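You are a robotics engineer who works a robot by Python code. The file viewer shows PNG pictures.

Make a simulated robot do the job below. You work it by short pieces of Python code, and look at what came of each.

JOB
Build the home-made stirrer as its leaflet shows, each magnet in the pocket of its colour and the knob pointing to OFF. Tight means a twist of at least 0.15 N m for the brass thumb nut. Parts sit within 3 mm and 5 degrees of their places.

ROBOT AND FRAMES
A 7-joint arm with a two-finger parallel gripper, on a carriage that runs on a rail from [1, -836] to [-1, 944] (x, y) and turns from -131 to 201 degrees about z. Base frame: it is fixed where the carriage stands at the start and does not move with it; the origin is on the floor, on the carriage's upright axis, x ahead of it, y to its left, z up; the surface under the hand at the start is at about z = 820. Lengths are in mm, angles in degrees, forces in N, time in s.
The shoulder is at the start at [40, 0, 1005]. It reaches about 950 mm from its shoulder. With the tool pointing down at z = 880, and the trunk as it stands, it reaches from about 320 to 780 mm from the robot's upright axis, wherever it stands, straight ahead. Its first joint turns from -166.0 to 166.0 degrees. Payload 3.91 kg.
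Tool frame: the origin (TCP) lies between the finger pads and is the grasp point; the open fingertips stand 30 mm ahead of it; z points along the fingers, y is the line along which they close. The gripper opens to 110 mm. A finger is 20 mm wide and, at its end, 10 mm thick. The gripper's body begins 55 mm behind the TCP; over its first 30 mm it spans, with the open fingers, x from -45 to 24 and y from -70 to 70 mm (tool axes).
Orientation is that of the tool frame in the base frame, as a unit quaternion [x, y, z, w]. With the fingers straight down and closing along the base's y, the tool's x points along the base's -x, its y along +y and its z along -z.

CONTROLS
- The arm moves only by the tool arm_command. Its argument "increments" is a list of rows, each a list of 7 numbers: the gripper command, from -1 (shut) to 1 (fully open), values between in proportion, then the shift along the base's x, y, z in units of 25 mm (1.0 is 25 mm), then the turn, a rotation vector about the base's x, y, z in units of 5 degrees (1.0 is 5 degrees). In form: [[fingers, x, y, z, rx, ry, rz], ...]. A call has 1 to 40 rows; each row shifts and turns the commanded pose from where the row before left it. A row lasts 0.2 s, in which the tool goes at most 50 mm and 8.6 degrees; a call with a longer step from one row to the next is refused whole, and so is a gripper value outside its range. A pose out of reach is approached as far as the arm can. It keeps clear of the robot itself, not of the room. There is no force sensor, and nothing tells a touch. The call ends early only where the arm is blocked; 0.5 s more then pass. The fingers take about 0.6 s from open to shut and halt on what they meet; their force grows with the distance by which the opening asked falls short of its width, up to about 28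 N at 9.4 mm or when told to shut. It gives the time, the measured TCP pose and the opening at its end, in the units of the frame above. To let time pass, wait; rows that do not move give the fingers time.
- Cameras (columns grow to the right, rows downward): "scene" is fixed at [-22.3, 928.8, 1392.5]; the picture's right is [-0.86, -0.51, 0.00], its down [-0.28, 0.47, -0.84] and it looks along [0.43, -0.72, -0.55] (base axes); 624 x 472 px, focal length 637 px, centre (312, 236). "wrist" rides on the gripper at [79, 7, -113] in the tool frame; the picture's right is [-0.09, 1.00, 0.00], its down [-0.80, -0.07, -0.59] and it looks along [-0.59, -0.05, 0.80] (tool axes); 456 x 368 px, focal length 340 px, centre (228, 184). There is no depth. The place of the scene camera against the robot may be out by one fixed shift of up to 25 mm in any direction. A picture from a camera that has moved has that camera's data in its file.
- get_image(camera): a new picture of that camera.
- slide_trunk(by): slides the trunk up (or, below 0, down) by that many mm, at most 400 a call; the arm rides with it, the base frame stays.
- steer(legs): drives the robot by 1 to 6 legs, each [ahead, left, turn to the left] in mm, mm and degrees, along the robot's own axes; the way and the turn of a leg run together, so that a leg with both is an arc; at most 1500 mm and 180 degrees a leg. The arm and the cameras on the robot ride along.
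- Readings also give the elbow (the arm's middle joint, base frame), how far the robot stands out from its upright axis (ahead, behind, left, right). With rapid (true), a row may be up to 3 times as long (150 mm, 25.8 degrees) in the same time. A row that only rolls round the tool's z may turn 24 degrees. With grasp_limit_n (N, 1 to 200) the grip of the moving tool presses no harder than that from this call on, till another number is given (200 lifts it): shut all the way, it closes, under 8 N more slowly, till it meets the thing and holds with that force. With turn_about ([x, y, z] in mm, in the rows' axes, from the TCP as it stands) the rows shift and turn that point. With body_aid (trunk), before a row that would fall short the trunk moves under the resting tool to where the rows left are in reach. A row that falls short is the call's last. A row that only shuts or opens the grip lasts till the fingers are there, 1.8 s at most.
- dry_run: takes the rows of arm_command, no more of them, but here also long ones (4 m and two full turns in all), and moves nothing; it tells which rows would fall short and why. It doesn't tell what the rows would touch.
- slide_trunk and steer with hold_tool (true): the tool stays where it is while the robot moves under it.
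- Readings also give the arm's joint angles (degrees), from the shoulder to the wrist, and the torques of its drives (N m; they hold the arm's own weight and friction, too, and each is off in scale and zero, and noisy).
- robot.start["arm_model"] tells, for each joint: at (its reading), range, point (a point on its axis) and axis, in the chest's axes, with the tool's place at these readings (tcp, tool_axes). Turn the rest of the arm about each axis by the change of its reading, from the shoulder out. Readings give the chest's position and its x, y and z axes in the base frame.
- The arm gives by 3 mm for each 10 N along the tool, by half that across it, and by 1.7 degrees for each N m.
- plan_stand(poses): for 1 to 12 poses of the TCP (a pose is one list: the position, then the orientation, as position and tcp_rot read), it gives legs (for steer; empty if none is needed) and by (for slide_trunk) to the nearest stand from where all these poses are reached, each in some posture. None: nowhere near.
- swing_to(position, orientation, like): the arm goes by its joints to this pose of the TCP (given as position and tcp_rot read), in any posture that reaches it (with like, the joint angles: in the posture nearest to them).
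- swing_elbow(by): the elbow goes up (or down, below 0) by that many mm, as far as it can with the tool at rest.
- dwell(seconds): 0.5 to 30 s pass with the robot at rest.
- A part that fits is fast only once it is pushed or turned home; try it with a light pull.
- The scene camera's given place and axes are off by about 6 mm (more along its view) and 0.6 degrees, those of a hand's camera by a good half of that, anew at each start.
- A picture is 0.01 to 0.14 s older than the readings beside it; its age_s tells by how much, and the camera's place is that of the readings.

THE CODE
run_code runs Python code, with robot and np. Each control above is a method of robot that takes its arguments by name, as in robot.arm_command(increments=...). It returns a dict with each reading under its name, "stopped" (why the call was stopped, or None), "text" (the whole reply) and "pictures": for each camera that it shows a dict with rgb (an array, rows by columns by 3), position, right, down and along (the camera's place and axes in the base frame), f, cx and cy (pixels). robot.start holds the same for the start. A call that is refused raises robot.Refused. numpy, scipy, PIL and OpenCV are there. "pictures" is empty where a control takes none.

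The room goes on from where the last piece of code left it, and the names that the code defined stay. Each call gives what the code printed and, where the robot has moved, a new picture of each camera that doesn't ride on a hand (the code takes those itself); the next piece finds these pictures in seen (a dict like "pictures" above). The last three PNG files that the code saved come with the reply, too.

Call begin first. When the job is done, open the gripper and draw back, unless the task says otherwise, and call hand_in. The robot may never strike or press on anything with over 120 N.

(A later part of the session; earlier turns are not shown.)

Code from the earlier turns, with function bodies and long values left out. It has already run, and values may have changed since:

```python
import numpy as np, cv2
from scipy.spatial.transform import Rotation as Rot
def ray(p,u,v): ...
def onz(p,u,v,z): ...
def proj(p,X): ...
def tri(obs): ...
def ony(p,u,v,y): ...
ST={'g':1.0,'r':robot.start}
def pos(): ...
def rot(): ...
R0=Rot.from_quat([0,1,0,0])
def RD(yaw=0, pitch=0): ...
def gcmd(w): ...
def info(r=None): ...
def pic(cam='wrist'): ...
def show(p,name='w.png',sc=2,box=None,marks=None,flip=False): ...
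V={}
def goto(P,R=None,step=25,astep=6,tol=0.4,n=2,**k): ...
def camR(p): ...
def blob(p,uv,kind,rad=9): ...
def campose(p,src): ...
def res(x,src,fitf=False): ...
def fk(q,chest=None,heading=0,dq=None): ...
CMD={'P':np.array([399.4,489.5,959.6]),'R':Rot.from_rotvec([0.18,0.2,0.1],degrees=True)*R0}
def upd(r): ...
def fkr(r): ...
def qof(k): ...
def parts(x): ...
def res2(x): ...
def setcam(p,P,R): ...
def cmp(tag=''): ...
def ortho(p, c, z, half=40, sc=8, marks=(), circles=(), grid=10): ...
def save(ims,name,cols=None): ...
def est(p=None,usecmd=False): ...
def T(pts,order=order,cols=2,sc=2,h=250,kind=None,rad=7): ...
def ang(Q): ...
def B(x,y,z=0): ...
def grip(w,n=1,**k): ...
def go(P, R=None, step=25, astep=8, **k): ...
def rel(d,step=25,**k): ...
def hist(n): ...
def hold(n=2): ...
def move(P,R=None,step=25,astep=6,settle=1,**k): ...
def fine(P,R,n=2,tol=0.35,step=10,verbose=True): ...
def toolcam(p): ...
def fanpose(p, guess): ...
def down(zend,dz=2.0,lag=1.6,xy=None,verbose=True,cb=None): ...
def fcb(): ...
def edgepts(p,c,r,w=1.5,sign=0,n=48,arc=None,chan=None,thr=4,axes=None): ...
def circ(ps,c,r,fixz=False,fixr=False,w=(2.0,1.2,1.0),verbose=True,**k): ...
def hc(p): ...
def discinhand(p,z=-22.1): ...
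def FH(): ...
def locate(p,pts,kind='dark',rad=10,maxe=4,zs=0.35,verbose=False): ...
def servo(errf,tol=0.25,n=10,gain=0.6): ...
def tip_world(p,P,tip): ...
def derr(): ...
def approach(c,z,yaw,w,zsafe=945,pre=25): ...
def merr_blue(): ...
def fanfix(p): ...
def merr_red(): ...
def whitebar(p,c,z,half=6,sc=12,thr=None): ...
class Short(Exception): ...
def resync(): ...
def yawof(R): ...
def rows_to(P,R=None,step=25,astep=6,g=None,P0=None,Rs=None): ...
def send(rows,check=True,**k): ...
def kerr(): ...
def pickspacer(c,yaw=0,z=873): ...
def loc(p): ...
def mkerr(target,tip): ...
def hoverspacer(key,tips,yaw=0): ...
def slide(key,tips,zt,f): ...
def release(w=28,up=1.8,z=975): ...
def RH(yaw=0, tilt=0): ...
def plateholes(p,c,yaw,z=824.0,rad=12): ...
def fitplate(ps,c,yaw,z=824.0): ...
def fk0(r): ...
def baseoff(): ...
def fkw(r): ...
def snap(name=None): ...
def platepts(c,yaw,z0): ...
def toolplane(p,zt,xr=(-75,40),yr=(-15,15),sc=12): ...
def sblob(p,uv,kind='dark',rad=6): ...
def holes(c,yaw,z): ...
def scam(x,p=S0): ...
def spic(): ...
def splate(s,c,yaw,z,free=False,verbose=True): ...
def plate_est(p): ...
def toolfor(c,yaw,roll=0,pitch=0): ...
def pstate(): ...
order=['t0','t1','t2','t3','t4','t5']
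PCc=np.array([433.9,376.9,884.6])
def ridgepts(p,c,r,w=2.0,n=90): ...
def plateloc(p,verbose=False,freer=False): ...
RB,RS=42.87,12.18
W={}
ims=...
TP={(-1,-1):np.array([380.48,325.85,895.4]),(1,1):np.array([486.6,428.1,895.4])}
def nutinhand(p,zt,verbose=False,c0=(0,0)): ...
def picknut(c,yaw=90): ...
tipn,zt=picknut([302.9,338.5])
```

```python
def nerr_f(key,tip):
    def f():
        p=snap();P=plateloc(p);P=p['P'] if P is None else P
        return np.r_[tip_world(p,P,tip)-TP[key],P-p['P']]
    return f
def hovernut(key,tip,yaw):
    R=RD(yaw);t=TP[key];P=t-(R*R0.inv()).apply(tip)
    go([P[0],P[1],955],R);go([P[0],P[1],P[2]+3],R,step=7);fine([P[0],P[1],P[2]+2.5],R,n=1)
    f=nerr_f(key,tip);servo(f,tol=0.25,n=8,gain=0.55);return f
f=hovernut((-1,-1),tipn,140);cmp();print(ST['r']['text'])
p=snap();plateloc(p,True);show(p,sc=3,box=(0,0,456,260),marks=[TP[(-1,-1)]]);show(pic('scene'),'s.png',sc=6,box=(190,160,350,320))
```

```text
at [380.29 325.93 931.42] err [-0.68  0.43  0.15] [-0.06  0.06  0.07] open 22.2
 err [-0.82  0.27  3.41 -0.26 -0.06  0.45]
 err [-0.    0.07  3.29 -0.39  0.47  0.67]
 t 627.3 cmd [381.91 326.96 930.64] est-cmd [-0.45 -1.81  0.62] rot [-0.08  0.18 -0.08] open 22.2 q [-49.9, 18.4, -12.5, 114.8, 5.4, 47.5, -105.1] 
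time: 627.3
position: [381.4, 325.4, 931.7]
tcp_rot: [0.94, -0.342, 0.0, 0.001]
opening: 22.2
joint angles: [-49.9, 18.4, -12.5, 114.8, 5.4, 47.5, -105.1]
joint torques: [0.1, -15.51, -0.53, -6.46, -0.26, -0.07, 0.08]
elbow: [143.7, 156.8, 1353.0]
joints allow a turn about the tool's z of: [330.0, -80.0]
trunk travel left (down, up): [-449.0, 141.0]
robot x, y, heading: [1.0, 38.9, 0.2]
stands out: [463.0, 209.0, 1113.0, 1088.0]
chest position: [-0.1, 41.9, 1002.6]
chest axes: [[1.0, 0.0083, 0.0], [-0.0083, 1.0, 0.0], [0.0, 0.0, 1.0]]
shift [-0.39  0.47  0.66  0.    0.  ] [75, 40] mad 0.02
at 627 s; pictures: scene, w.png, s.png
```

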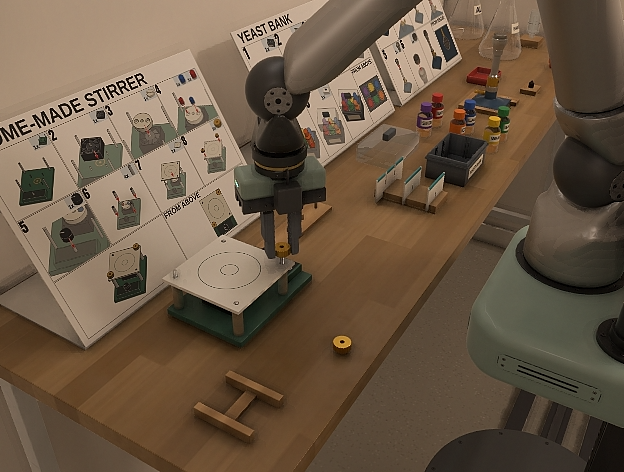

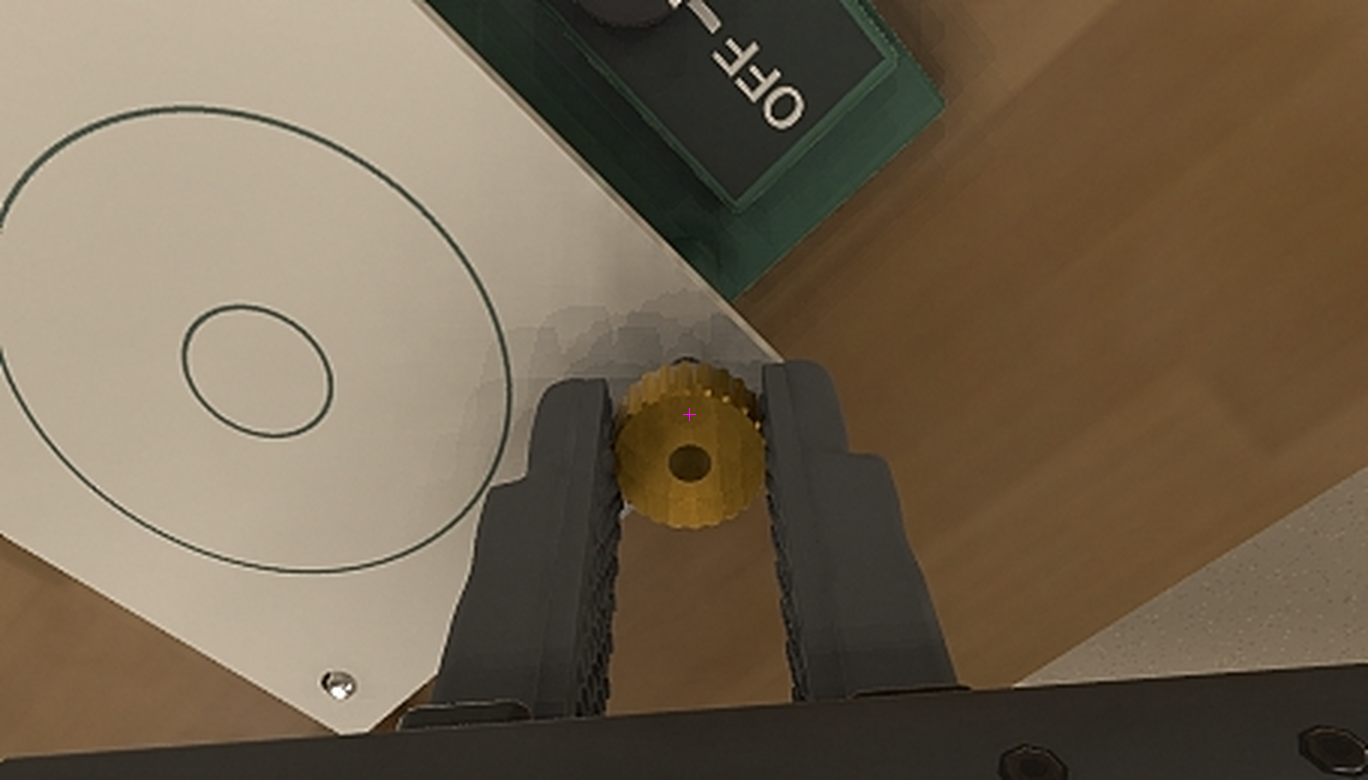

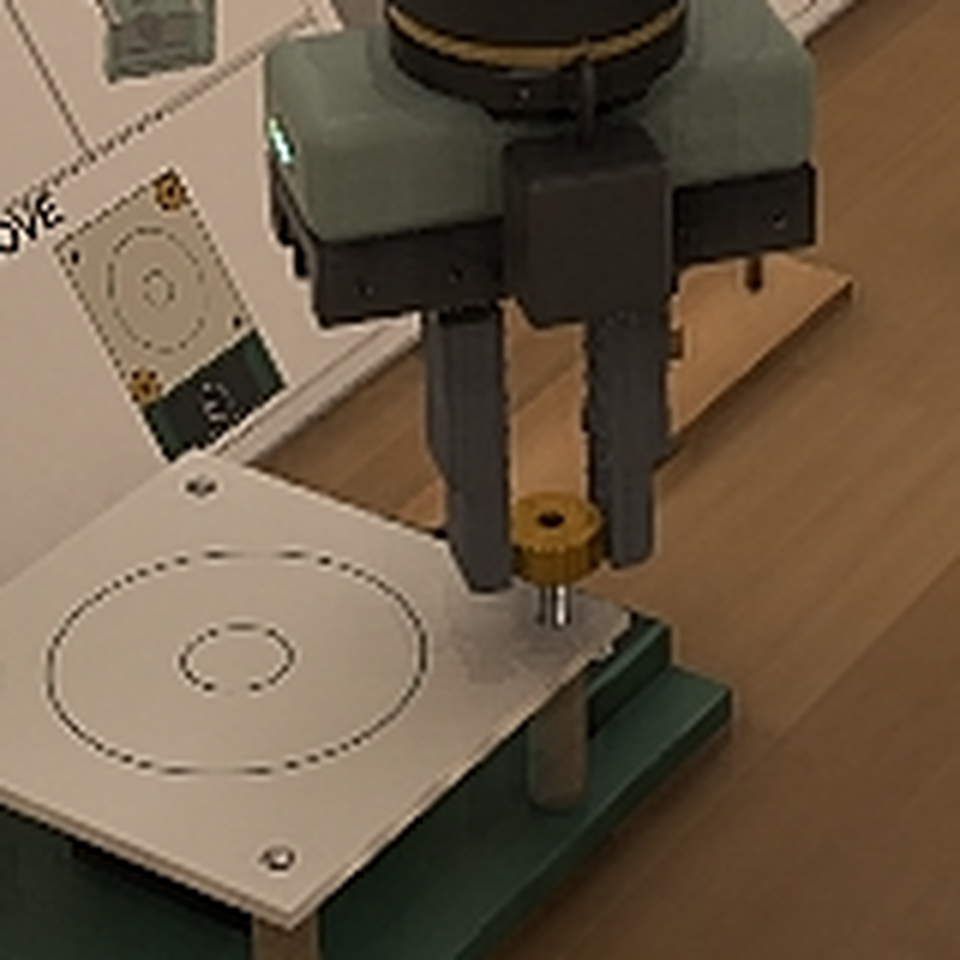

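```python
def ncb():
    e=f();return np.r_[e[:3],nutinhand(snap(),zt,c0=tipn[:2])[:2]]
down(918.5,dz=1.1,lag=1.5,cb=ncb)
p=snap();show(p,sc=3,box=(0,0,456,260));show(pic('scene'),'s.png',sc=6,box=(190,160,350,320))
```

```text
z [381.74 325.22 930.52] lag 0.36 [-0.05  0.11 -0.08] 22.2 [-15.58, 0.2, -6.31] [-0.    0.18  2.12  0.6   0.06]
 z [381.79 325.31 929.23] lag 0.17 [-0.07  0.09 -0.08] 22.2 [-15.23, 0.0, -6.19] [-0.    0.16  0.96  0.6   0.05]
 z [381.59 326.1  928.15] lag 0.19 [0.02 0.07 0.01] 22.2 [-15.25, -0.58, -6.66] [ 0.12  0.09 -0.32  0.6   0.06]
 z [381.67 325.21 927.05] lag 0.19 [-0.04  0.11 -0.07] 22.2 [-14.96, -0.39, -6.71] [ 0.07  0.17 -1.25  0.6   0.05]
 z [381.71 325.33 926.09] lag 0.33 [-0.06  0.09 -0.07] 22.2 [-15.18, -0.32, -6.76] [ 0.1   0.12 -2.4   0.6   0.06]
 z [381.73 325.83 924.94] lag 0.28 [-0.06  0.1  -0.  ] 22.2 [-15.02, -0.05, -6.44] [ 0.26  0.17 -3.63  0.61  0.06]
 z [381.67 325.16 923.07] lag -0.49 [-0.1   0.16 -0.06] 22.2 [-14.94, -0.03, -6.32] [ 0.16  0.22 -4.84  0.6   0.06]
 z [382.1  325.44 922.22] lag -0.24 [-0.07  0.09 -0.06] 22.2 [-15.1, -0.5, -6.12] [ 0.13  0.14 -6.    0.61  0.06]
 z [381.79 325.64 921.23] lag -0.13 [-0.07  0.08  0.01] 22.2 [-16.13, -0.68, -6.73] [-0.21  0.26 -7.12  0.62  0.08]
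 z [382.12 325.3  921.29] lag 1.03 [ 0.05  0.12 -0.12] 22.1 [-14.01, -0.68, -5.61] [-0.29  0.38 -7.21  0.63  0.09]
 z [382.12 325.33 921.36] lag 2.19 [ 0.05  0.12 -0.12] 22.1 [-12.76, -0.3, -5.48] [-0.28  0.37 -7.2   0.64  0.08]
at 633 s; pictures: scene, w.png, s.png
```

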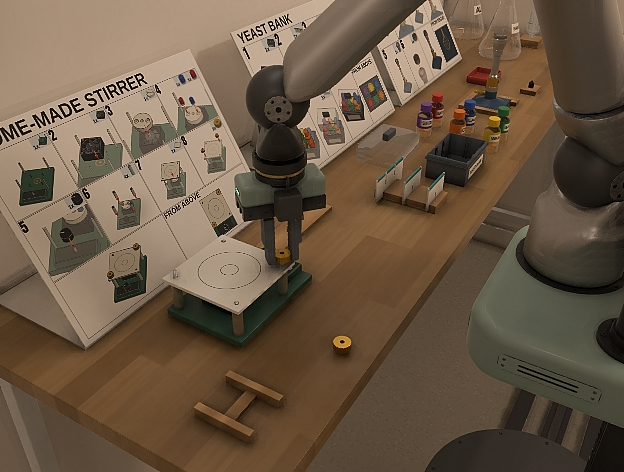

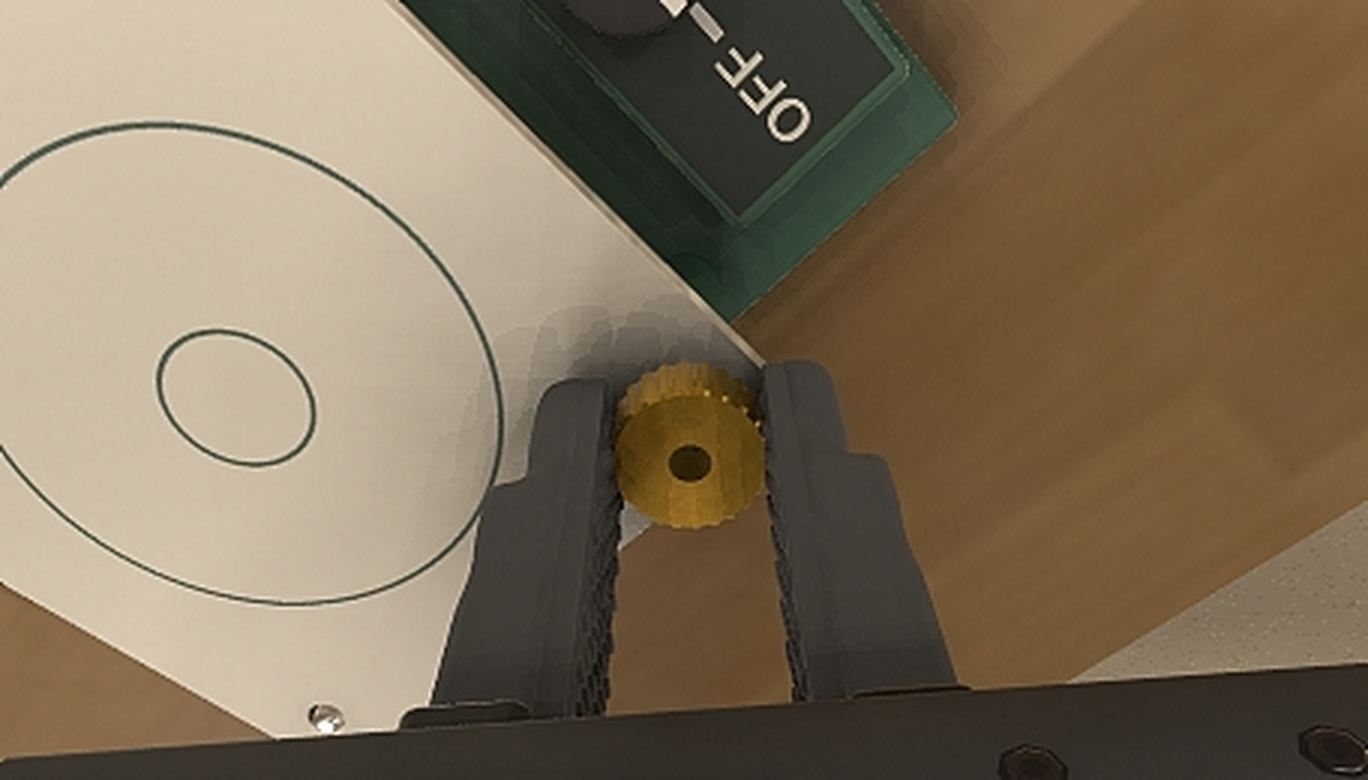

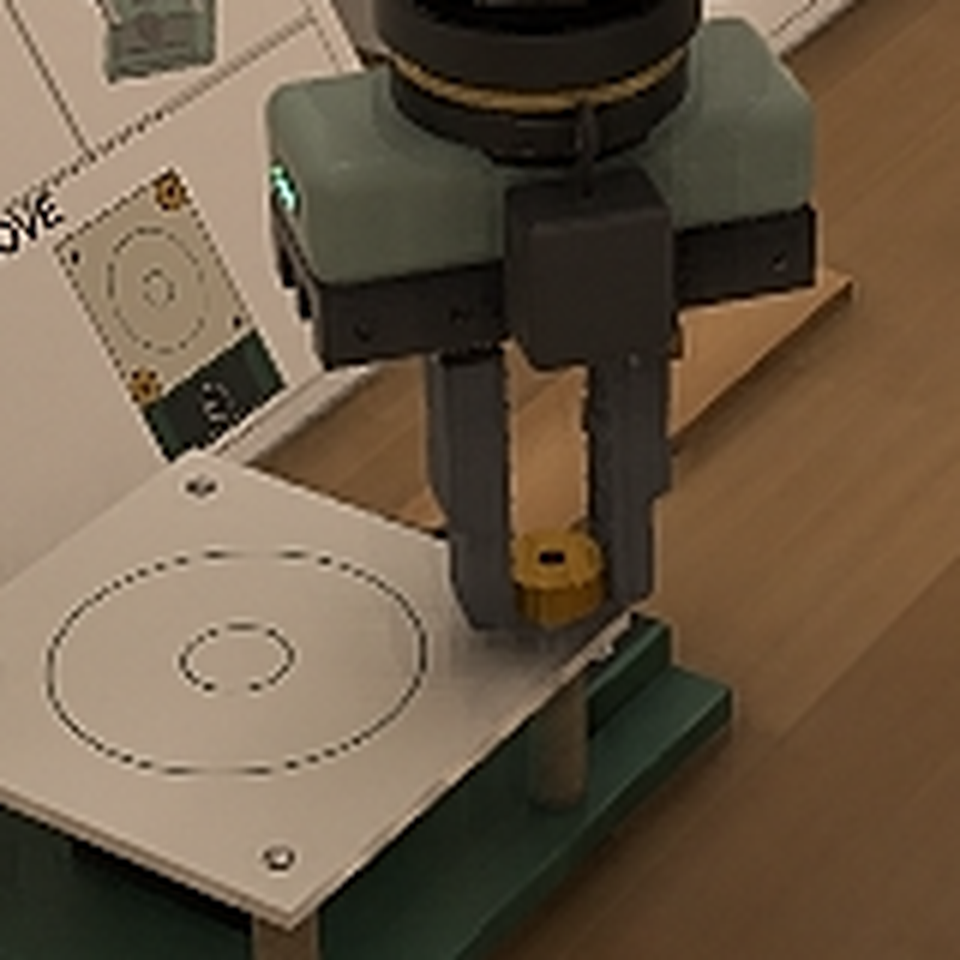

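```python
def twist(deg,off=(0,0),dz=0,astep=7.5,settle=1,dxy=(0,0),**k):
    # clockwise from above for deg>0, about the point off (hand frame)
    n=int(np.ceil(abs(deg)/astep));rows=[];R=CMD['R'];o=np.array([off[0],off[1],0])
    for i in range(n):
        R2=Rot.from_euler('z',-deg/n,degrees=True)*R
        d=(R*R0.inv()).apply(o)-(R2*R0.inv()).apply(o)+np.array([dxy[0],dxy[1],dz])/n;R=R2
        rows.append([ST['g'],*(d/25).tolist(),0,0,-deg/n/5])
    return send(rows+hold(settle),**k)
def tq7(n=4):
    v=[ST['r']['joint torques'][6]]
    for i in range(n): send(hold(1));v.append(ST['r']['joint torques'][6])
    return np.mean(v),np.std(v)
def nstate(key,tag='',n=3):
    t=tq7(n);p=snap();P=plateloc(p);vis=P is not None;P=p['P'] if P is None else P
    h=nutinhand(p,zt,c0=tipn[:2]);e=tip_world(p,P,[h[0],h[1],tipn[2]])-TP[key]
    dy=(p['RR']*CMD['R'].inv()).as_rotvec(degrees=True)
    print(tag,'yaw %.0f q7 %.1f'%(yawof(CMD['R']),ST['r']['joint angles'][6]),'z %.2f'%P[2],'estz %.2f'%p['P'][2],'lag %.1f'%(p['P'][2]-CMD['P'][2]),'e',e[:2],'vis' if vis else '---','hole',h[:2],'drot',dy,'tq7 %.3f±%.3f'%t,'J2 %.1f'%ST['r']['joint torques'][1],'open',ST['r']['opening'])
    return p,P,t[0],h
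key=(-1,-1)
rel([0,0,0.7],settle=1);nstate(key)
for i in range(8):
    twist(30,tipn[:2],dz=-0.08);p,P,t,h=nstate(key)
    if abs(t-0.05)>0.17: break
show(p,sc=2,box=(0,0,456,260))
```

```text
yaw 140 q7 -105.3 z 921.50 estz 922.08 lag 2.8 e [-0.33  0.37] vis hole [0.65 0.08] drot [ 0.11  0.08 -0.1 ] tq7 0.070±0.012 J2 -14.1 open 22.1
 yaw 110 q7 -78.5 z 921.60 estz 921.38 lag 2.2 e [-0.24  0.33] vis hole [0.65 0.08] drot [0.14 0.12 0.05] tq7 0.105±0.026 J2 -13.4 open 22.1
 yaw 80 q7 -50.5 z 921.50 estz 921.07 lag 2.0 e [-0.19  0.34] vis hole [0.62 0.09] drot [ 0.14  0.12 -0.23] tq7 0.088±0.048 J2 -13.7 open 22.1
 yaw 50 q7 -24.1 z 921.56 estz 921.57 lag 2.6 e [-0.32  0.33] vis hole [0.62 0.09] drot [ 0.14  0.11 -0.27] tq7 0.083±0.018 J2 -12.9 open 22.1
 yaw 20 q7 3.0 z 921.54 estz 921.77 lag 2.9 e [-0.23  0.24] vis hole [0.63 0.09] drot [ 0.21 -0.08 -0.  ] tq7 0.098±0.023 J2 -13.1 open 22.1
 yaw -10 q7 28.8 z 921.42 estz 921.57 lag 2.7 e [-0.28  0.21] vis hole [0.62 0.09] drot [ 0.08  0.08 -0.02] tq7 0.075±0.030 J2 -12.8 open 22.1
 yaw -40 q7 55.1 z 921.25 estz 921.47 lag 2.7 e [-0.17  0.15] vis hole [0.62 0.08] drot [ 0.12 -0.03 -0.1 ] tq7 0.092±0.033 J2 -12.9 open 22.1
 yaw -70 q7 79.9 z 921.18 estz 921.38 lag 2.7 e [-0.25  0.25] vis hole [0.59 0.08] drot [ 0.12  0.01 -0.09] tq7 0.053±0.037 J2 -12.4 open 22.1
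 yaw -100 q7 104.8 z 920.92 estz 920.84 lag 2.2 e [-0.23  0.16] vis hole [0.63 0.08] drot [ 0.01 -0.   -0.2 ] tq7 0.060±0.041 J2 -12.4 open 22.1
at 650 s; pictures: scene, w.png
```

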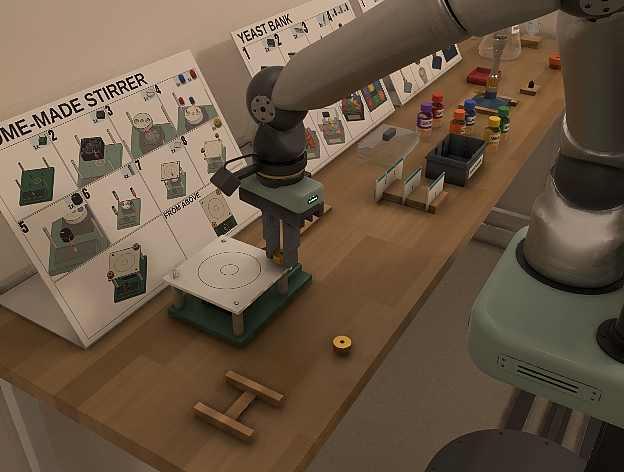

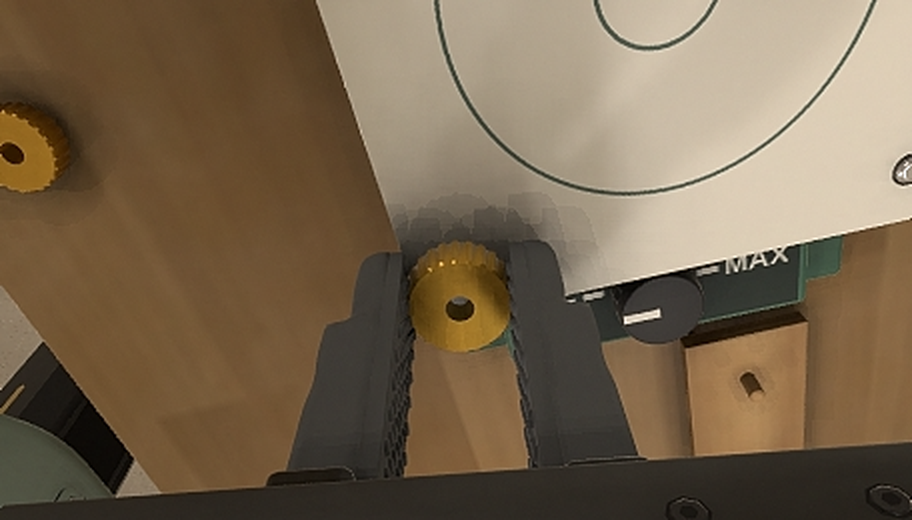

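```python
def regrip(key,ztop,yaw=140,force=20):
    global tipn,zt
    lag=est()[0][2]-CMD['P'][2]
    rel([0,0,max(0,lag-0.6)],step=2,settle=1);grip(33);send(hold(1))
    twist(yawof(CMD['R'])-yaw,(0,0),astep=20)
    g=nerr_f(key,[0,0,-19.6-(895.4-ztop)*0])
    def e():
        p=snap();P=plateloc(p);return np.r_[tip_world(p,P,[0,0,-25])[:2]-TP[key][:2],P[2]]
    z=e()[2];rel([0,0,ztop+19.8-z],settle=1)
    for i in range(4):
        d=e()
        if np.linalg.norm(d[:2])<0.35: break
        rel([-.6*d[0],-.6*d[1],0],settle=2)
    p=snap();P=plateloc(p);zt=ztop-P[2]
    grip(None,grasp_limit_n=force);send(hold(2))
    p=snap();P=plateloc(p)
    # nut height from the hole's place in the picture, the post's axis being known
    ax=(p['RR']*R0.inv()).inv().apply([*(TP[key][:2]-P[:2]),-20])
    h=nutinhand(p,zt);zt=zt-(ax[0]-h[0])*(113+19.6)/78.5*(1) if False else zt
    tipn=np.array([ax[0],ax[1],zt-13.8]);print('regrip: z',P[2],'axis in hand',ax[:2],'hole',h[:2],'elbow',ST['r']['elbow'],'q',ST['r']['joint angles'])
    return P[2]
ztop=920.92-19.57
regrip(key,ztop)
rel([0,0,-1.0],settle=1);nstate(key)
for i in range(8):
    twist(30,tipn[:2],dz=-0.15);p,P,t,h=nstate(key)
    if abs(t-0.08)>0.12: break
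show(p,sc=2,box=(0,0,456,260))
```

```text
regrip: z 920.9660281318185 axis in hand [0.22 0.13] hole [0.7  0.08] elbow [147.4, 157.0, 1349.6] q [-49.5, 19.3, -12.0, 115.3, 5.5, 46.0, -105.1]
 yaw 140 q7 -105.1 z 920.96 estz 921.44 lag 3.3 e [-0.36  0.36] vis hole [0.71 0.08] drot [-0.02  0.1  -0.14] tq7 0.080±0.039 J2 -14.3 open 22.8
 yaw 110 q7 -78.4 z 920.76 estz 920.37 lag 2.4 e [-0.21  0.42] vis hole [0.71 0.08] drot [0.12 0.13 0.04] tq7 0.045±0.034 J2 -13.8 open 22.8
 yaw 80 q7 -50.4 z 920.55 estz 920.21 lag 2.4 e [-0.17  0.53] vis hole [0.7 0.1] drot [ 0.13  0.1  -0.33] tq7 0.100±0.036 J2 -13.8 open 22.8
 yaw 50 q7 -24.2 z 920.53 estz 920.51 lag 2.9 e [-0.06  0.51] vis hole [0.71 0.09] drot [ 0.16 -0.05 -0.04] tq7 0.058±0.024 J2 -13.4 open 22.8
 yaw 20 q7 3.1 z 920.40 estz 920.26 lag 2.8 e [-0.01  0.41] vis hole [0.67 0.09] drot [ 0.14  0.11 -0.18] tq7 0.050±0.039 J2 -13.2 open 22.8
 yaw -10 q7 28.5 z 920.65 estz 920.39 lag 3.0 e [-0.17  0.25] vis hole [0.65 0.09] drot [0.18 0.1  0.15] tq7 0.110±0.060 J2 -12.7 open 22.8
 yaw -40 q7 54.6 z 920.50 estz 919.71 lag 2.5 e [-0.19  0.25] vis hole [0.61 0.08] drot [-0.01  0.03 -0.31] tq7 0.080±0.037 J2 -12.8 open 22.8
 yaw -70 q7 78.8 z 920.31 estz 920.55 lag 3.5 e [-0.27  0.21] vis hole [0.64 0.04] drot [0.27 0.01 0.2 ] tq7 0.062±0.015 J2 -12.6 open 22.8
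 yaw -100 q7 104.5 z 920.33 estz 920.54 lag 3.6 e [-0.25  0.24] vis hole [0.65 0.06] drot [ 0.31 -0.08 -0.13] tq7 0.040±0.037 J2 -12.8 open 22.8
at 677 s; pictures: scene, w.png
```

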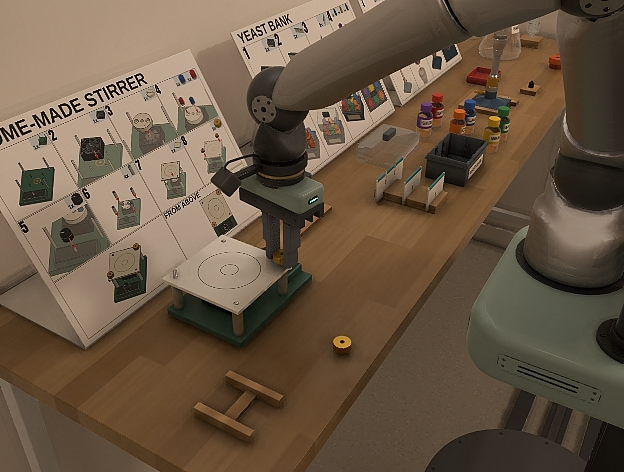

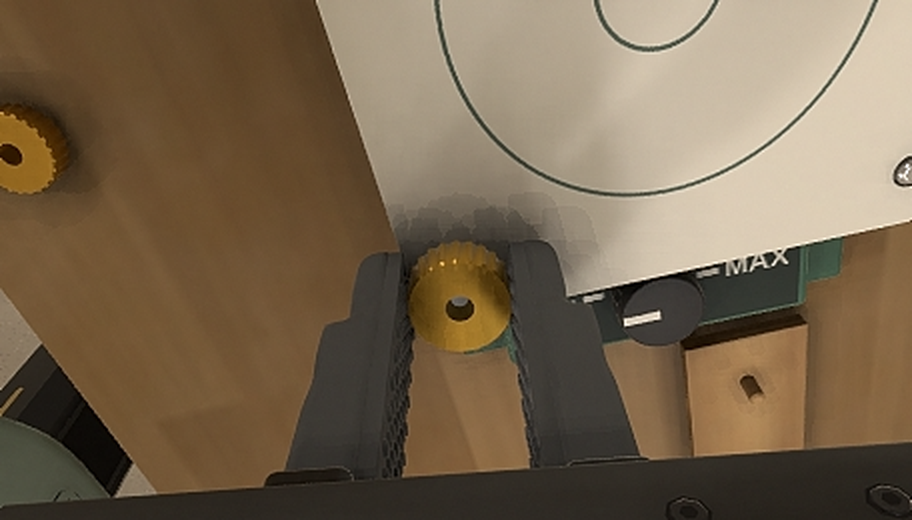

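```python
def stroke(key,dz=-0.083,thr=0.1,step=30):
    out=[]
    while yawof(CMD['R'])-step>-101:
        twist(step,tipn[:2],dz=dz*step/30);p,P,t,h=nstate(key)
        if t-0.07>thr:
            t2=tq7(8)[0];print('   check',t2)
            if t2-0.07>thr*0.8: return P[2],True
    return P[2],False
z=920.33
for k in range(4):
    ztop=z+zt
    regrip(key,ztop,force=12)
    z,tight=stroke(key)
    if tight: break
show(snap(),sc=2,box=(0,0,456,260))
```

```text
regrip: z 920.7013384488719 axis in hand [-0.28  0.14] hole [0.19 0.1 ] elbow [151.0, 160.9, 1351.0] q [-49.3, 19.4, -11.8, 115.3, 5.6, 45.9, -105.1]
 yaw 110 q7 -78.6 z 920.82 estz 920.13 lag 2.2 e [-0.31  0.31] vis hole [0.19 0.09] drot [0.07 0.16 0.26] tq7 -0.005±0.023 J2 -14.9 open 23.4
 yaw 80 q7 -50.9 z 920.45 estz 920.33 lag 2.5 e [-0.19  0.48] vis hole [0.2  0.09] drot [0.23 0.1  0.19] tq7 0.037±0.051 J2 -14.6 open 23.4
 yaw 50 q7 -24.1 z 920.43 estz 920.43 lag 2.7 e [-0.07  0.37] vis hole [0.19 0.09] drot [ 0.18 -0.07  0.2 ] tq7 0.027±0.029 J2 -15.9 open 23.4
 yaw 20 q7 2.3 z 920.48 estz 920.47 lag 2.8 e [-0.1   0.27] vis hole [0.16 0.1 ] drot [ 0.08 -0.02  0.07] tq7 0.088±0.051 J2 -16.6 open 23.4
 yaw -10 q7 28.9 z 920.41 estz 920.17 lag 2.6 e [-0.08  0.22] vis hole [0.15 0.09] drot [ 0.02 -0.05  0.23] tq7 0.000±0.035 J2 -15.2 open 23.4
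 yaw -40 q7 54.2 z 920.35 estz 920.35 lag 2.9 e [-0.2   0.25] vis hole [0.11 0.09] drot [ 0.08 -0.01  0.15] tq7 0.040±0.051 J2 -15.3 open 23.4
 yaw -70 q7 79.2 z 920.55 estz 920.55 lag 3.1 e [-0.22  0.2 ] vis hole [0.16 0.06] drot [0.13 0.15 0.01] tq7 0.003±0.051 J2 -14.9 open 23.4
 yaw -100 q7 104.9 z 920.52 estz 920.69 lag 3.4 e [-0.18  0.28] vis hole [0.08 0.1 ] drot [-0.06 -0.01 -0.07] tq7 0.000±0.029 J2 -14.6 open 23.4
regrip: z 920.5565366619899 axis in hand [-0.19  0.14] hole [0.08 0.1 ] elbow [143.6, 161.4, 1349.4] q [-51.2, 19.5, -13.8, 115.5, 6.1, 45.7, -105.4]
 yaw 110 q7 -77.9 z 920.51 estz 920.03 lag 3.6 e [-0.23  0.17] vis hole [0.08 0.09] drot [-0.15  0.06  0.1 ] tq7 -0.005±0.025 J2 -14.5 open 22.5
 yaw 80 q7 -51.3 z 920.44 estz 921.04 lag 4.7 e [-0.32  0.1 ] vis hole [0.09 0.11] drot [-0.04  0.13  0.05] tq7 0.060±0.032 J2 -14.7 open 22.5
 yaw 50 q7 -24.0 z 920.57 estz 920.60 lag 4.3 e [-0.5   0.07] vis hole [0.09 0.1 ] drot [0.07 0.19 0.07] tq7 0.060±0.034 J2 -14.4 open 22.5
 yaw 20 q7 2.0 z 920.14 estz 919.87 lag 3.7 e [-0.31  0.28] vis hole [0.07 0.1 ] drot [0.13 0.1  0.2 ] tq7 0.022±0.063 J2 -14.6 open 22.5
 yaw -10 q7 28.8 z 920.26 estz 919.92 lag 3.8 e [-0.37  0.29] vis hole [0.08 0.1 ] drot [0.18 0.07 0.13] tq7 0.033±0.030 J2 -13.9 open 22.5
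 yaw -40 q7 54.1 z 920.12 estz 919.94 lag 3.9 e [-0.33  0.37] vis hole [0.13 0.08] drot [0.23 0.02 0.19] tq7 0.045±0.038 J2 -13.2 open 22.5
 yaw -70 q7 78.9 z 920.01 estz 919.74 lag 3.8 e [-0.21  0.23] vis hole [0.21 0.07] drot [ 0.25 -0.04  0.27] tq7 0.050±0.052 J2 -14.0 open 22.5
 yaw -100 q7 103.5 z 919.86 estz 919.63 lag 3.8 e [-0.22  0.38] vis hole [0.12 0.09] drot [ 0.24 -0.08  0.12] tq7 0.040±0.052 J2 -14.1 open 22.5
regrip: z 919.8994385560138 axis in hand [0.05 0.13] hole [0.36 0.11] elbow [149.9, 160.2, 1351.0] q [-49.7, 19.5, -12.2, 115.3, 5.5, 45.9, -105.0]
 yaw 110 q7 -78.0 z 919.91 estz 919.84 lag 4.2 e [-0.21  0.18] vis hole [0.37 0.09] drot [-0.06 -0.11 -0.21] tq7 0.055±0.036 J2 -14.6 open 23.2
 yaw 80 q7 -50.5 z 919.82 estz 919.88 lag 4.3 e [-0.29  0.21] vis hole [0.37 0.09] drot [-0.03 -0.09  0.07] tq7 -0.005±0.062 J2 -14.8 open 23.2
 yaw 50 q7 -24.0 z 919.92 estz 919.93 lag 4.5 e [-0.38  0.01] vis hole [0.37 0.09] drot [-0.06 -0.05  0.05] tq7 0.007±0.099 J2 -14.2 open 23.2
 yaw 20 q7 2.6 z 919.72 estz 919.85 lag 4.5 e [-0.29  0.16] vis hole [0.36 0.09] drot [-0.15  0.08 -0.2 ] tq7 0.018±0.018 J2 -14.4 open 23.2
 yaw -10 q7 28.0 z 919.54 estz 919.86 lag 4.6 e [-0.32  0.25] vis hole [0.36 0.08] drot [-0.04  0.11  0.12] tq7 0.025±0.056 J2 -13.5 open 23.2
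 yaw -40 q7 54.2 z 919.38 estz 920.01 lag 4.8 e [-0.25  0.26] vis hole [0.41 0.08] drot [0.   0.1  0.12] tq7 -0.030±0.019 J2 -15.3 open 23.2
 yaw -70 q7 79.4 z 919.56 estz 920.10 lag 5.0 e [-0.31  0.35] vis hole [0.28 0.07] drot [-0.25 -0.07  0.17] tq7 0.008±0.046 J2 -15.8 open 23.2
 yaw -100 q7 104.0 z 919.63 estz 919.37 lag 4.3 e [-0.17  0.57] vis hole [0.09 0.08] drot [0.02 0.2  0.13] tq7 0.073±0.029 J2 -14.7 open 23.2
regrip: z 919.5515152186923 axis in hand [-0.13  0.15] hole [0.03 0.11] elbow [150.5, 159.8, 1349.9] q [-49.8, 19.6, -12.3, 115.4, 5.6, 45.8, -105.1]
 yaw 110 q7 -78.5 z 919.45 estz 919.65 lag 5.3 e [-0.14 -0.17] vis hole [-0.03  0.12] drot [-0.06  0.19  0.18] tq7 0.065±0.032 J2 -14.6 open 23.3
 yaw 80 q7 -51.9 z 919.42 estz 919.90 lag 5.6 e [-0.36 -0.04] vis hole [0.04 0.11] drot [0.11 0.17 0.08] tq7 0.022±0.065 J2 -14.9 open 23.3
 yaw 50 q7 -24.3 z 919.35 estz 919.39 lag 5.2 e [-0.56  0.07] vis hole [0.01 0.12] drot [ 0.07  0.19 -0.16] tq7 0.055±0.030 J2 -14.8 open 23.3
 yaw 20 q7 1.9 z 919.39 estz 919.87 lag 5.7 e [-0.68  0.05] vis hole [-0.03  0.14] drot [ 0.02  0.06 -0.16] tq7 0.098±0.029 J2 -14.5 open 23.3
 yaw -10 q7 28.2 z 919.13 estz 919.51 lag 5.5 e [-0.68  0.34] vis hole [-0.13  0.14] drot [0.03 0.28 0.1 ] tq7 0.092±0.023 J2 -13.9 open 23.4
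 yaw -40 q7 53.4 z 919.00 estz 919.13 lag 5.2 e [-0.5   0.57] vis hole [-0.59  0.13] drot [ 0.25 -0.11  0.14] tq7 0.035±0.052 J2 -13.7 open 23.3
 yaw -70 q7 78.3 z 919.06 estz 919.19 lag 5.3 e [-0.36  0.79] vis hole [-0.63  0.13] drot [ 0.21 -0.08  0.08] tq7 0.028±0.031 J2 -14.0 open 23.3
 yaw -100 q7 103.3 z 919.57 estz 919.59 lag 5.8 e [0.01 1.05] vis hole [-1.06  0.15] drot [ 0.18  0.09 -0.22] tq7 0.128±0.048 J2 -14.1 open 22.2
at 777 s; pictures: scene, w.png
```

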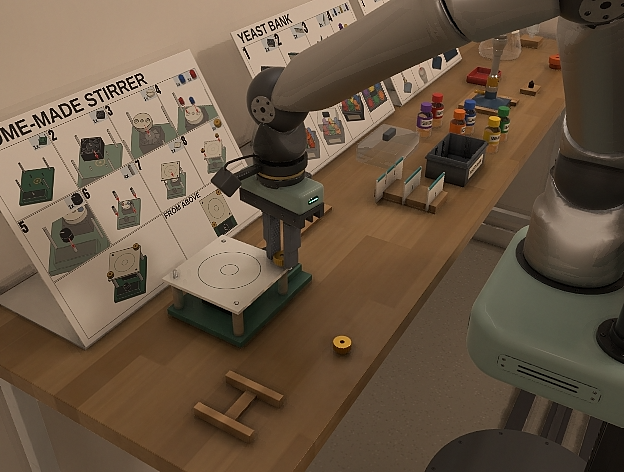

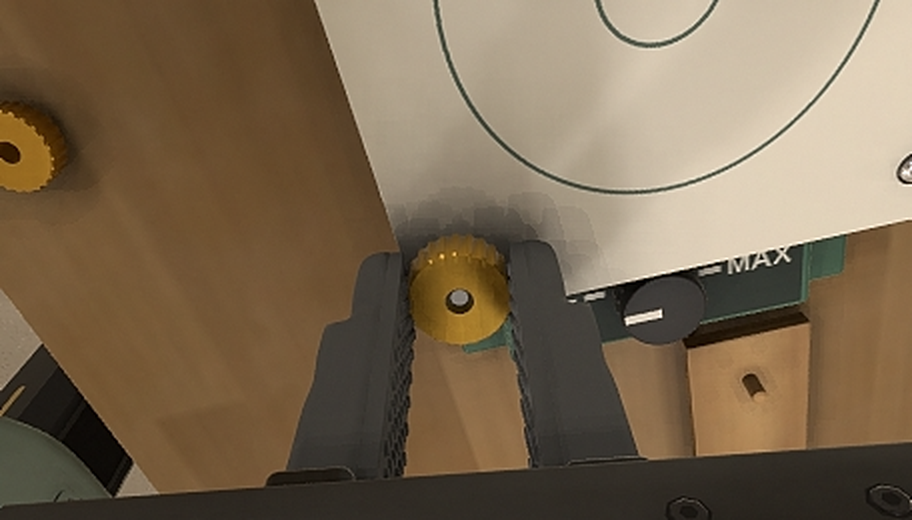

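```python
TP[(-1,-1)]=np.array([380.23,326.12,895.4])
def nuttop(p,key):
    P=plateloc(p);q=dict(p);setcam(q,P,p['RR']);t=TP[key]
    h=circ([q],[t[0],t[1],899.5],3.15,fixz=True,sign=1,w=(2.5,1,0.8),verbose=False)
    o=q['position'];d=h[:3]-o;s_=((t[:2]-o[:2])@d[:2])/(d[:2]@d[:2]);return (o+s_*d)[2]
print('nut top',nuttop(snap(),key))
def regrip(key,ztop,yaw=140,force=20):
    global tipn,zt
    grip(33);send(hold(1));resync()
    twist(yawof(CMD['R'])-yaw,(0,0),astep=20)
    def e():
        p=snap();P=plateloc(p);return np.r_[tip_world(p,P,[0,0,-25])[:2]-TP[key][:2],P[2]]
    z=e()[2];rel([0,0,ztop+19.6-z],settle=2)
    for i in range(4):
        d=e()
        if np.linalg.norm(d[:2])<0.35: break
        rel([-.6*d[0],-.6*d[1],0],settle=2)
    p=snap();ztop=nuttop(p,key)
    grip(None,grasp_limit_n=force);send(hold(2))
    p=snap();P=plateloc(p);zt=ztop-P[2]
    ax=(p['RR']*R0.inv()).inv().apply([*(TP[key][:2]-P[:2]),-20])
    tipn=np.array([ax[0],ax[1],zt-13.8]);print('regrip: z',P[2],'nut top',ztop,'axis in hand',ax[:2],'elbow',ST['r']['elbow'],'q',ST['r']['joint angles'])
    return ztop
def baseshift():
    s=spic();return np.array([sblob(s,proj(s,X),rad=5) if sblob(s,proj(s,X),rad=5) is not None else [np.nan]*2 for X in [[382.6,429.6,884.6],[484.9,324,884.6]]]).ravel()
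regrip(key,898.3,yaw=130,force=22)
sref=spic()
print('base',tq7(10))
for i in range(16):
    twist(3,tipn[:2],astep=1.5);t=tq7(6);Re=est()[1];print(i,'tq7 %.3f±%.3f'%t,'lagyaw %.2f'%(Re*CMD['R'].inv()).as_rotvec(degrees=True)[2],ST['r']['opening'],'pl',(plateloc(snap())-est()[0]))
    if t[0]>0.30: break
show(snap(),sc=2,box=(0,0,456,260))
```

```text
nut top 898.0886738779745
regrip: z 918.0725953356143 nut top 898.1507477716177 axis in hand [-0.6   0.13] elbow [144.7, 169.3, 1351.7] q [-52.7, 19.8, -15.7, 115.6, 7.4, 45.6, -97.0]
base (np.float64(0.025454545454545452), np.float64(0.03774643544004854))
0 tq7 0.076±0.056 lagyaw 0.30 23.0 pl [-0.86  0.78 -0.62]
1 tq7 0.054±0.040 lagyaw 0.37 22.8 pl [-0.62  0.61 -0.32]
2 tq7 0.080±0.034 lagyaw 0.41 22.8 pl [-0.8   0.67 -0.59]
3 tq7 0.094±0.038 lagyaw 0.50 22.8 pl [-0.39  0.25 -0.07]
4 tq7 0.100±0.037 lagyaw 0.30 22.8 pl [-1.03  0.95 -0.56]
5 tq7 0.114±0.044 lagyaw 0.58 22.8 pl [-0.12  0.14 -0.56]
6 tq7 0.086±0.071 lagyaw 0.26 22.8 pl [-0.3   0.75  0.22]
7 tq7 0.111±0.036 lagyaw 0.55 22.8 pl [-0.09  0.26 -0.08]
8 tq7 0.120±0.058 lagyaw 0.42 22.8 pl [-0.76  0.67 -0.37]
9 tq7 0.084±0.037 lagyaw 0.41 22.8 pl [-0.11  0.42 -0.02]
10 tq7 0.107±0.046 lagyaw 0.54 22.8 pl [-0.23  0.27 -0.45]
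11 tq7 0.097±0.044 lagyaw 0.42 22.8 pl [-0.43  0.53 -0.23]
12 tq7 0.071±0.066 lagyaw 0.48 22.8 pl [-0.29  0.78  0.18]
13 tq7 0.097±0.037 lagyaw 0.43 22.7 pl [0.06 0.39 0.28]
14 tq7 0.143±0.036 lagyaw 0.40 22.5 pl [-0.02  0.1   0.01]
15 tq7 0.056±0.068 lagyaw 0.61 22.6 pl [-0.28  0.12  0.26]
at 829 s; pictures: scene, w.png
```

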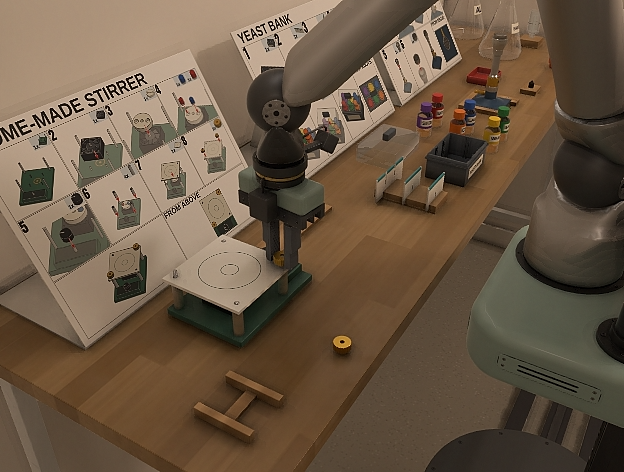

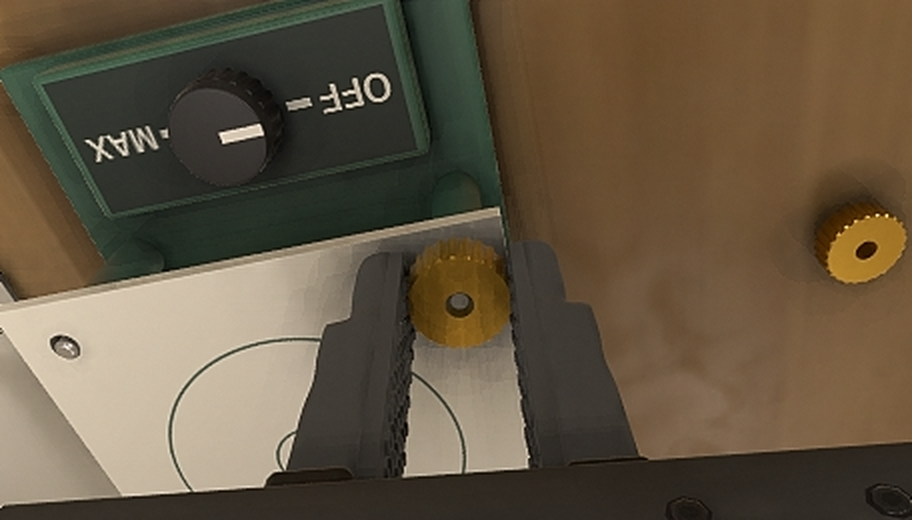

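```python
ims=[]
def nutim(p): return ortho(hc(p),[-3,0],zt-10,15,12,grid=0)
ims.append(nutim(snap()))
for i in range(11):
    twist(5,tipn[:2],astep=2.5);t=tq7(8);Re=est()[1];p=snap();ims.append(nutim(p));print(i,'yaw %.0f'%yawof(CMD['R']),'tq7 %.3f±%.3f'%t,'lagyaw %.2f'%(Re*CMD['R'].inv()).as_rotvec(degrees=True)[2],ST['r']['opening'],'pl',(plateloc(p)-p['P']),'top %.2f'%nuttop(p,key),ST['r']['joint torques'][1])
    if t[0]>0.30: break
save(ims,'a.png',4)
```

```text
0 yaw 77 tq7 0.092±0.044 lagyaw 0.63 22.4 pl [-0.58  0.4   0.16] top 898.44 -14.26
1 yaw 72 tq7 0.050±0.083 lagyaw 0.50 22.0 pl [-0.34  0.56  0.24] top 898.49 -14.65
2 yaw 67 tq7 0.094±0.039 lagyaw 0.48 22.0 pl [-0.35  1.14  0.6 ] top 898.56 -14.25
3 yaw 62 tq7 0.068±0.065 lagyaw 0.53 22.0 pl [-0.03  0.94  0.04] top 898.59 -14.39
4 yaw 57 tq7 0.087±0.066 lagyaw 0.33 22.0 pl [-0.74  0.93  0.03] top 898.64 -14.44
5 yaw 52 tq7 0.104±0.062 lagyaw 0.46 22.0 pl [-0.27  0.65  0.02] top 898.70 -14.44
Traceback (most recent call last):
  File "code80", line 6, in <module>
    twist(5,tipn[:2],astep=2.5);t=tq7(8);Re=est()[1];p=snap();ims.append(nutim(p));print(i,'yaw %.0f'%yawof(CMD['R']),'tq7 %.3f±%.3f'%t,'lagyaw %.2f'%(Re*CMD['R'].inv()).as_rotvec(degrees=True)[2],ST['r']['opening'],'pl',(plateloc(p)-p['P']),'top %.2f'%nuttop(p,key),ST['r']['joint torques'][1])
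                                                                                                                                                                                                                              ~~~~~~~~~~~^~~~~~~
TypeError: unsupported operand type(s) for -: 'NoneType' and 'float'
at 850 s; pictures: scene
```

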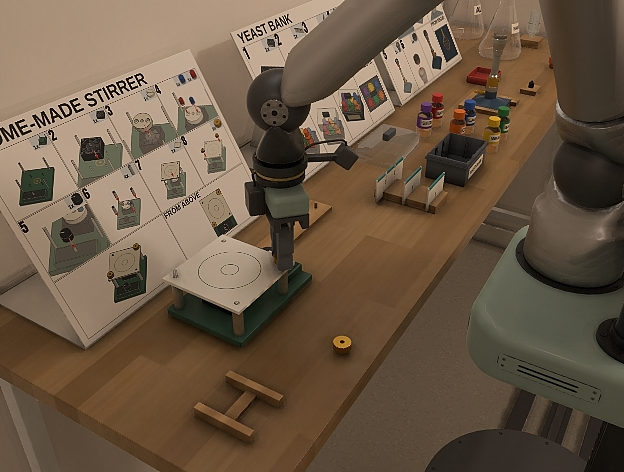

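```python
save(ims,'a.png',4);show(snap(),sc=3,box=(0,0,456,260));cmp();show(pic('scene'),'s.png',sc=6,box=(190,160,350,320))
```

```text
t 850.3 cmd [381.87 325.44 917.85] est-cmd [-1.19  0.63 -0.58] rot [ 0.27 -0.14  0.54] open 22.0 q [-66.1, 22.0, -31.7, 115.7, 15.8, 46.3, -21.8]
at 850 s; pictures: a.png, w.png, s.png
```

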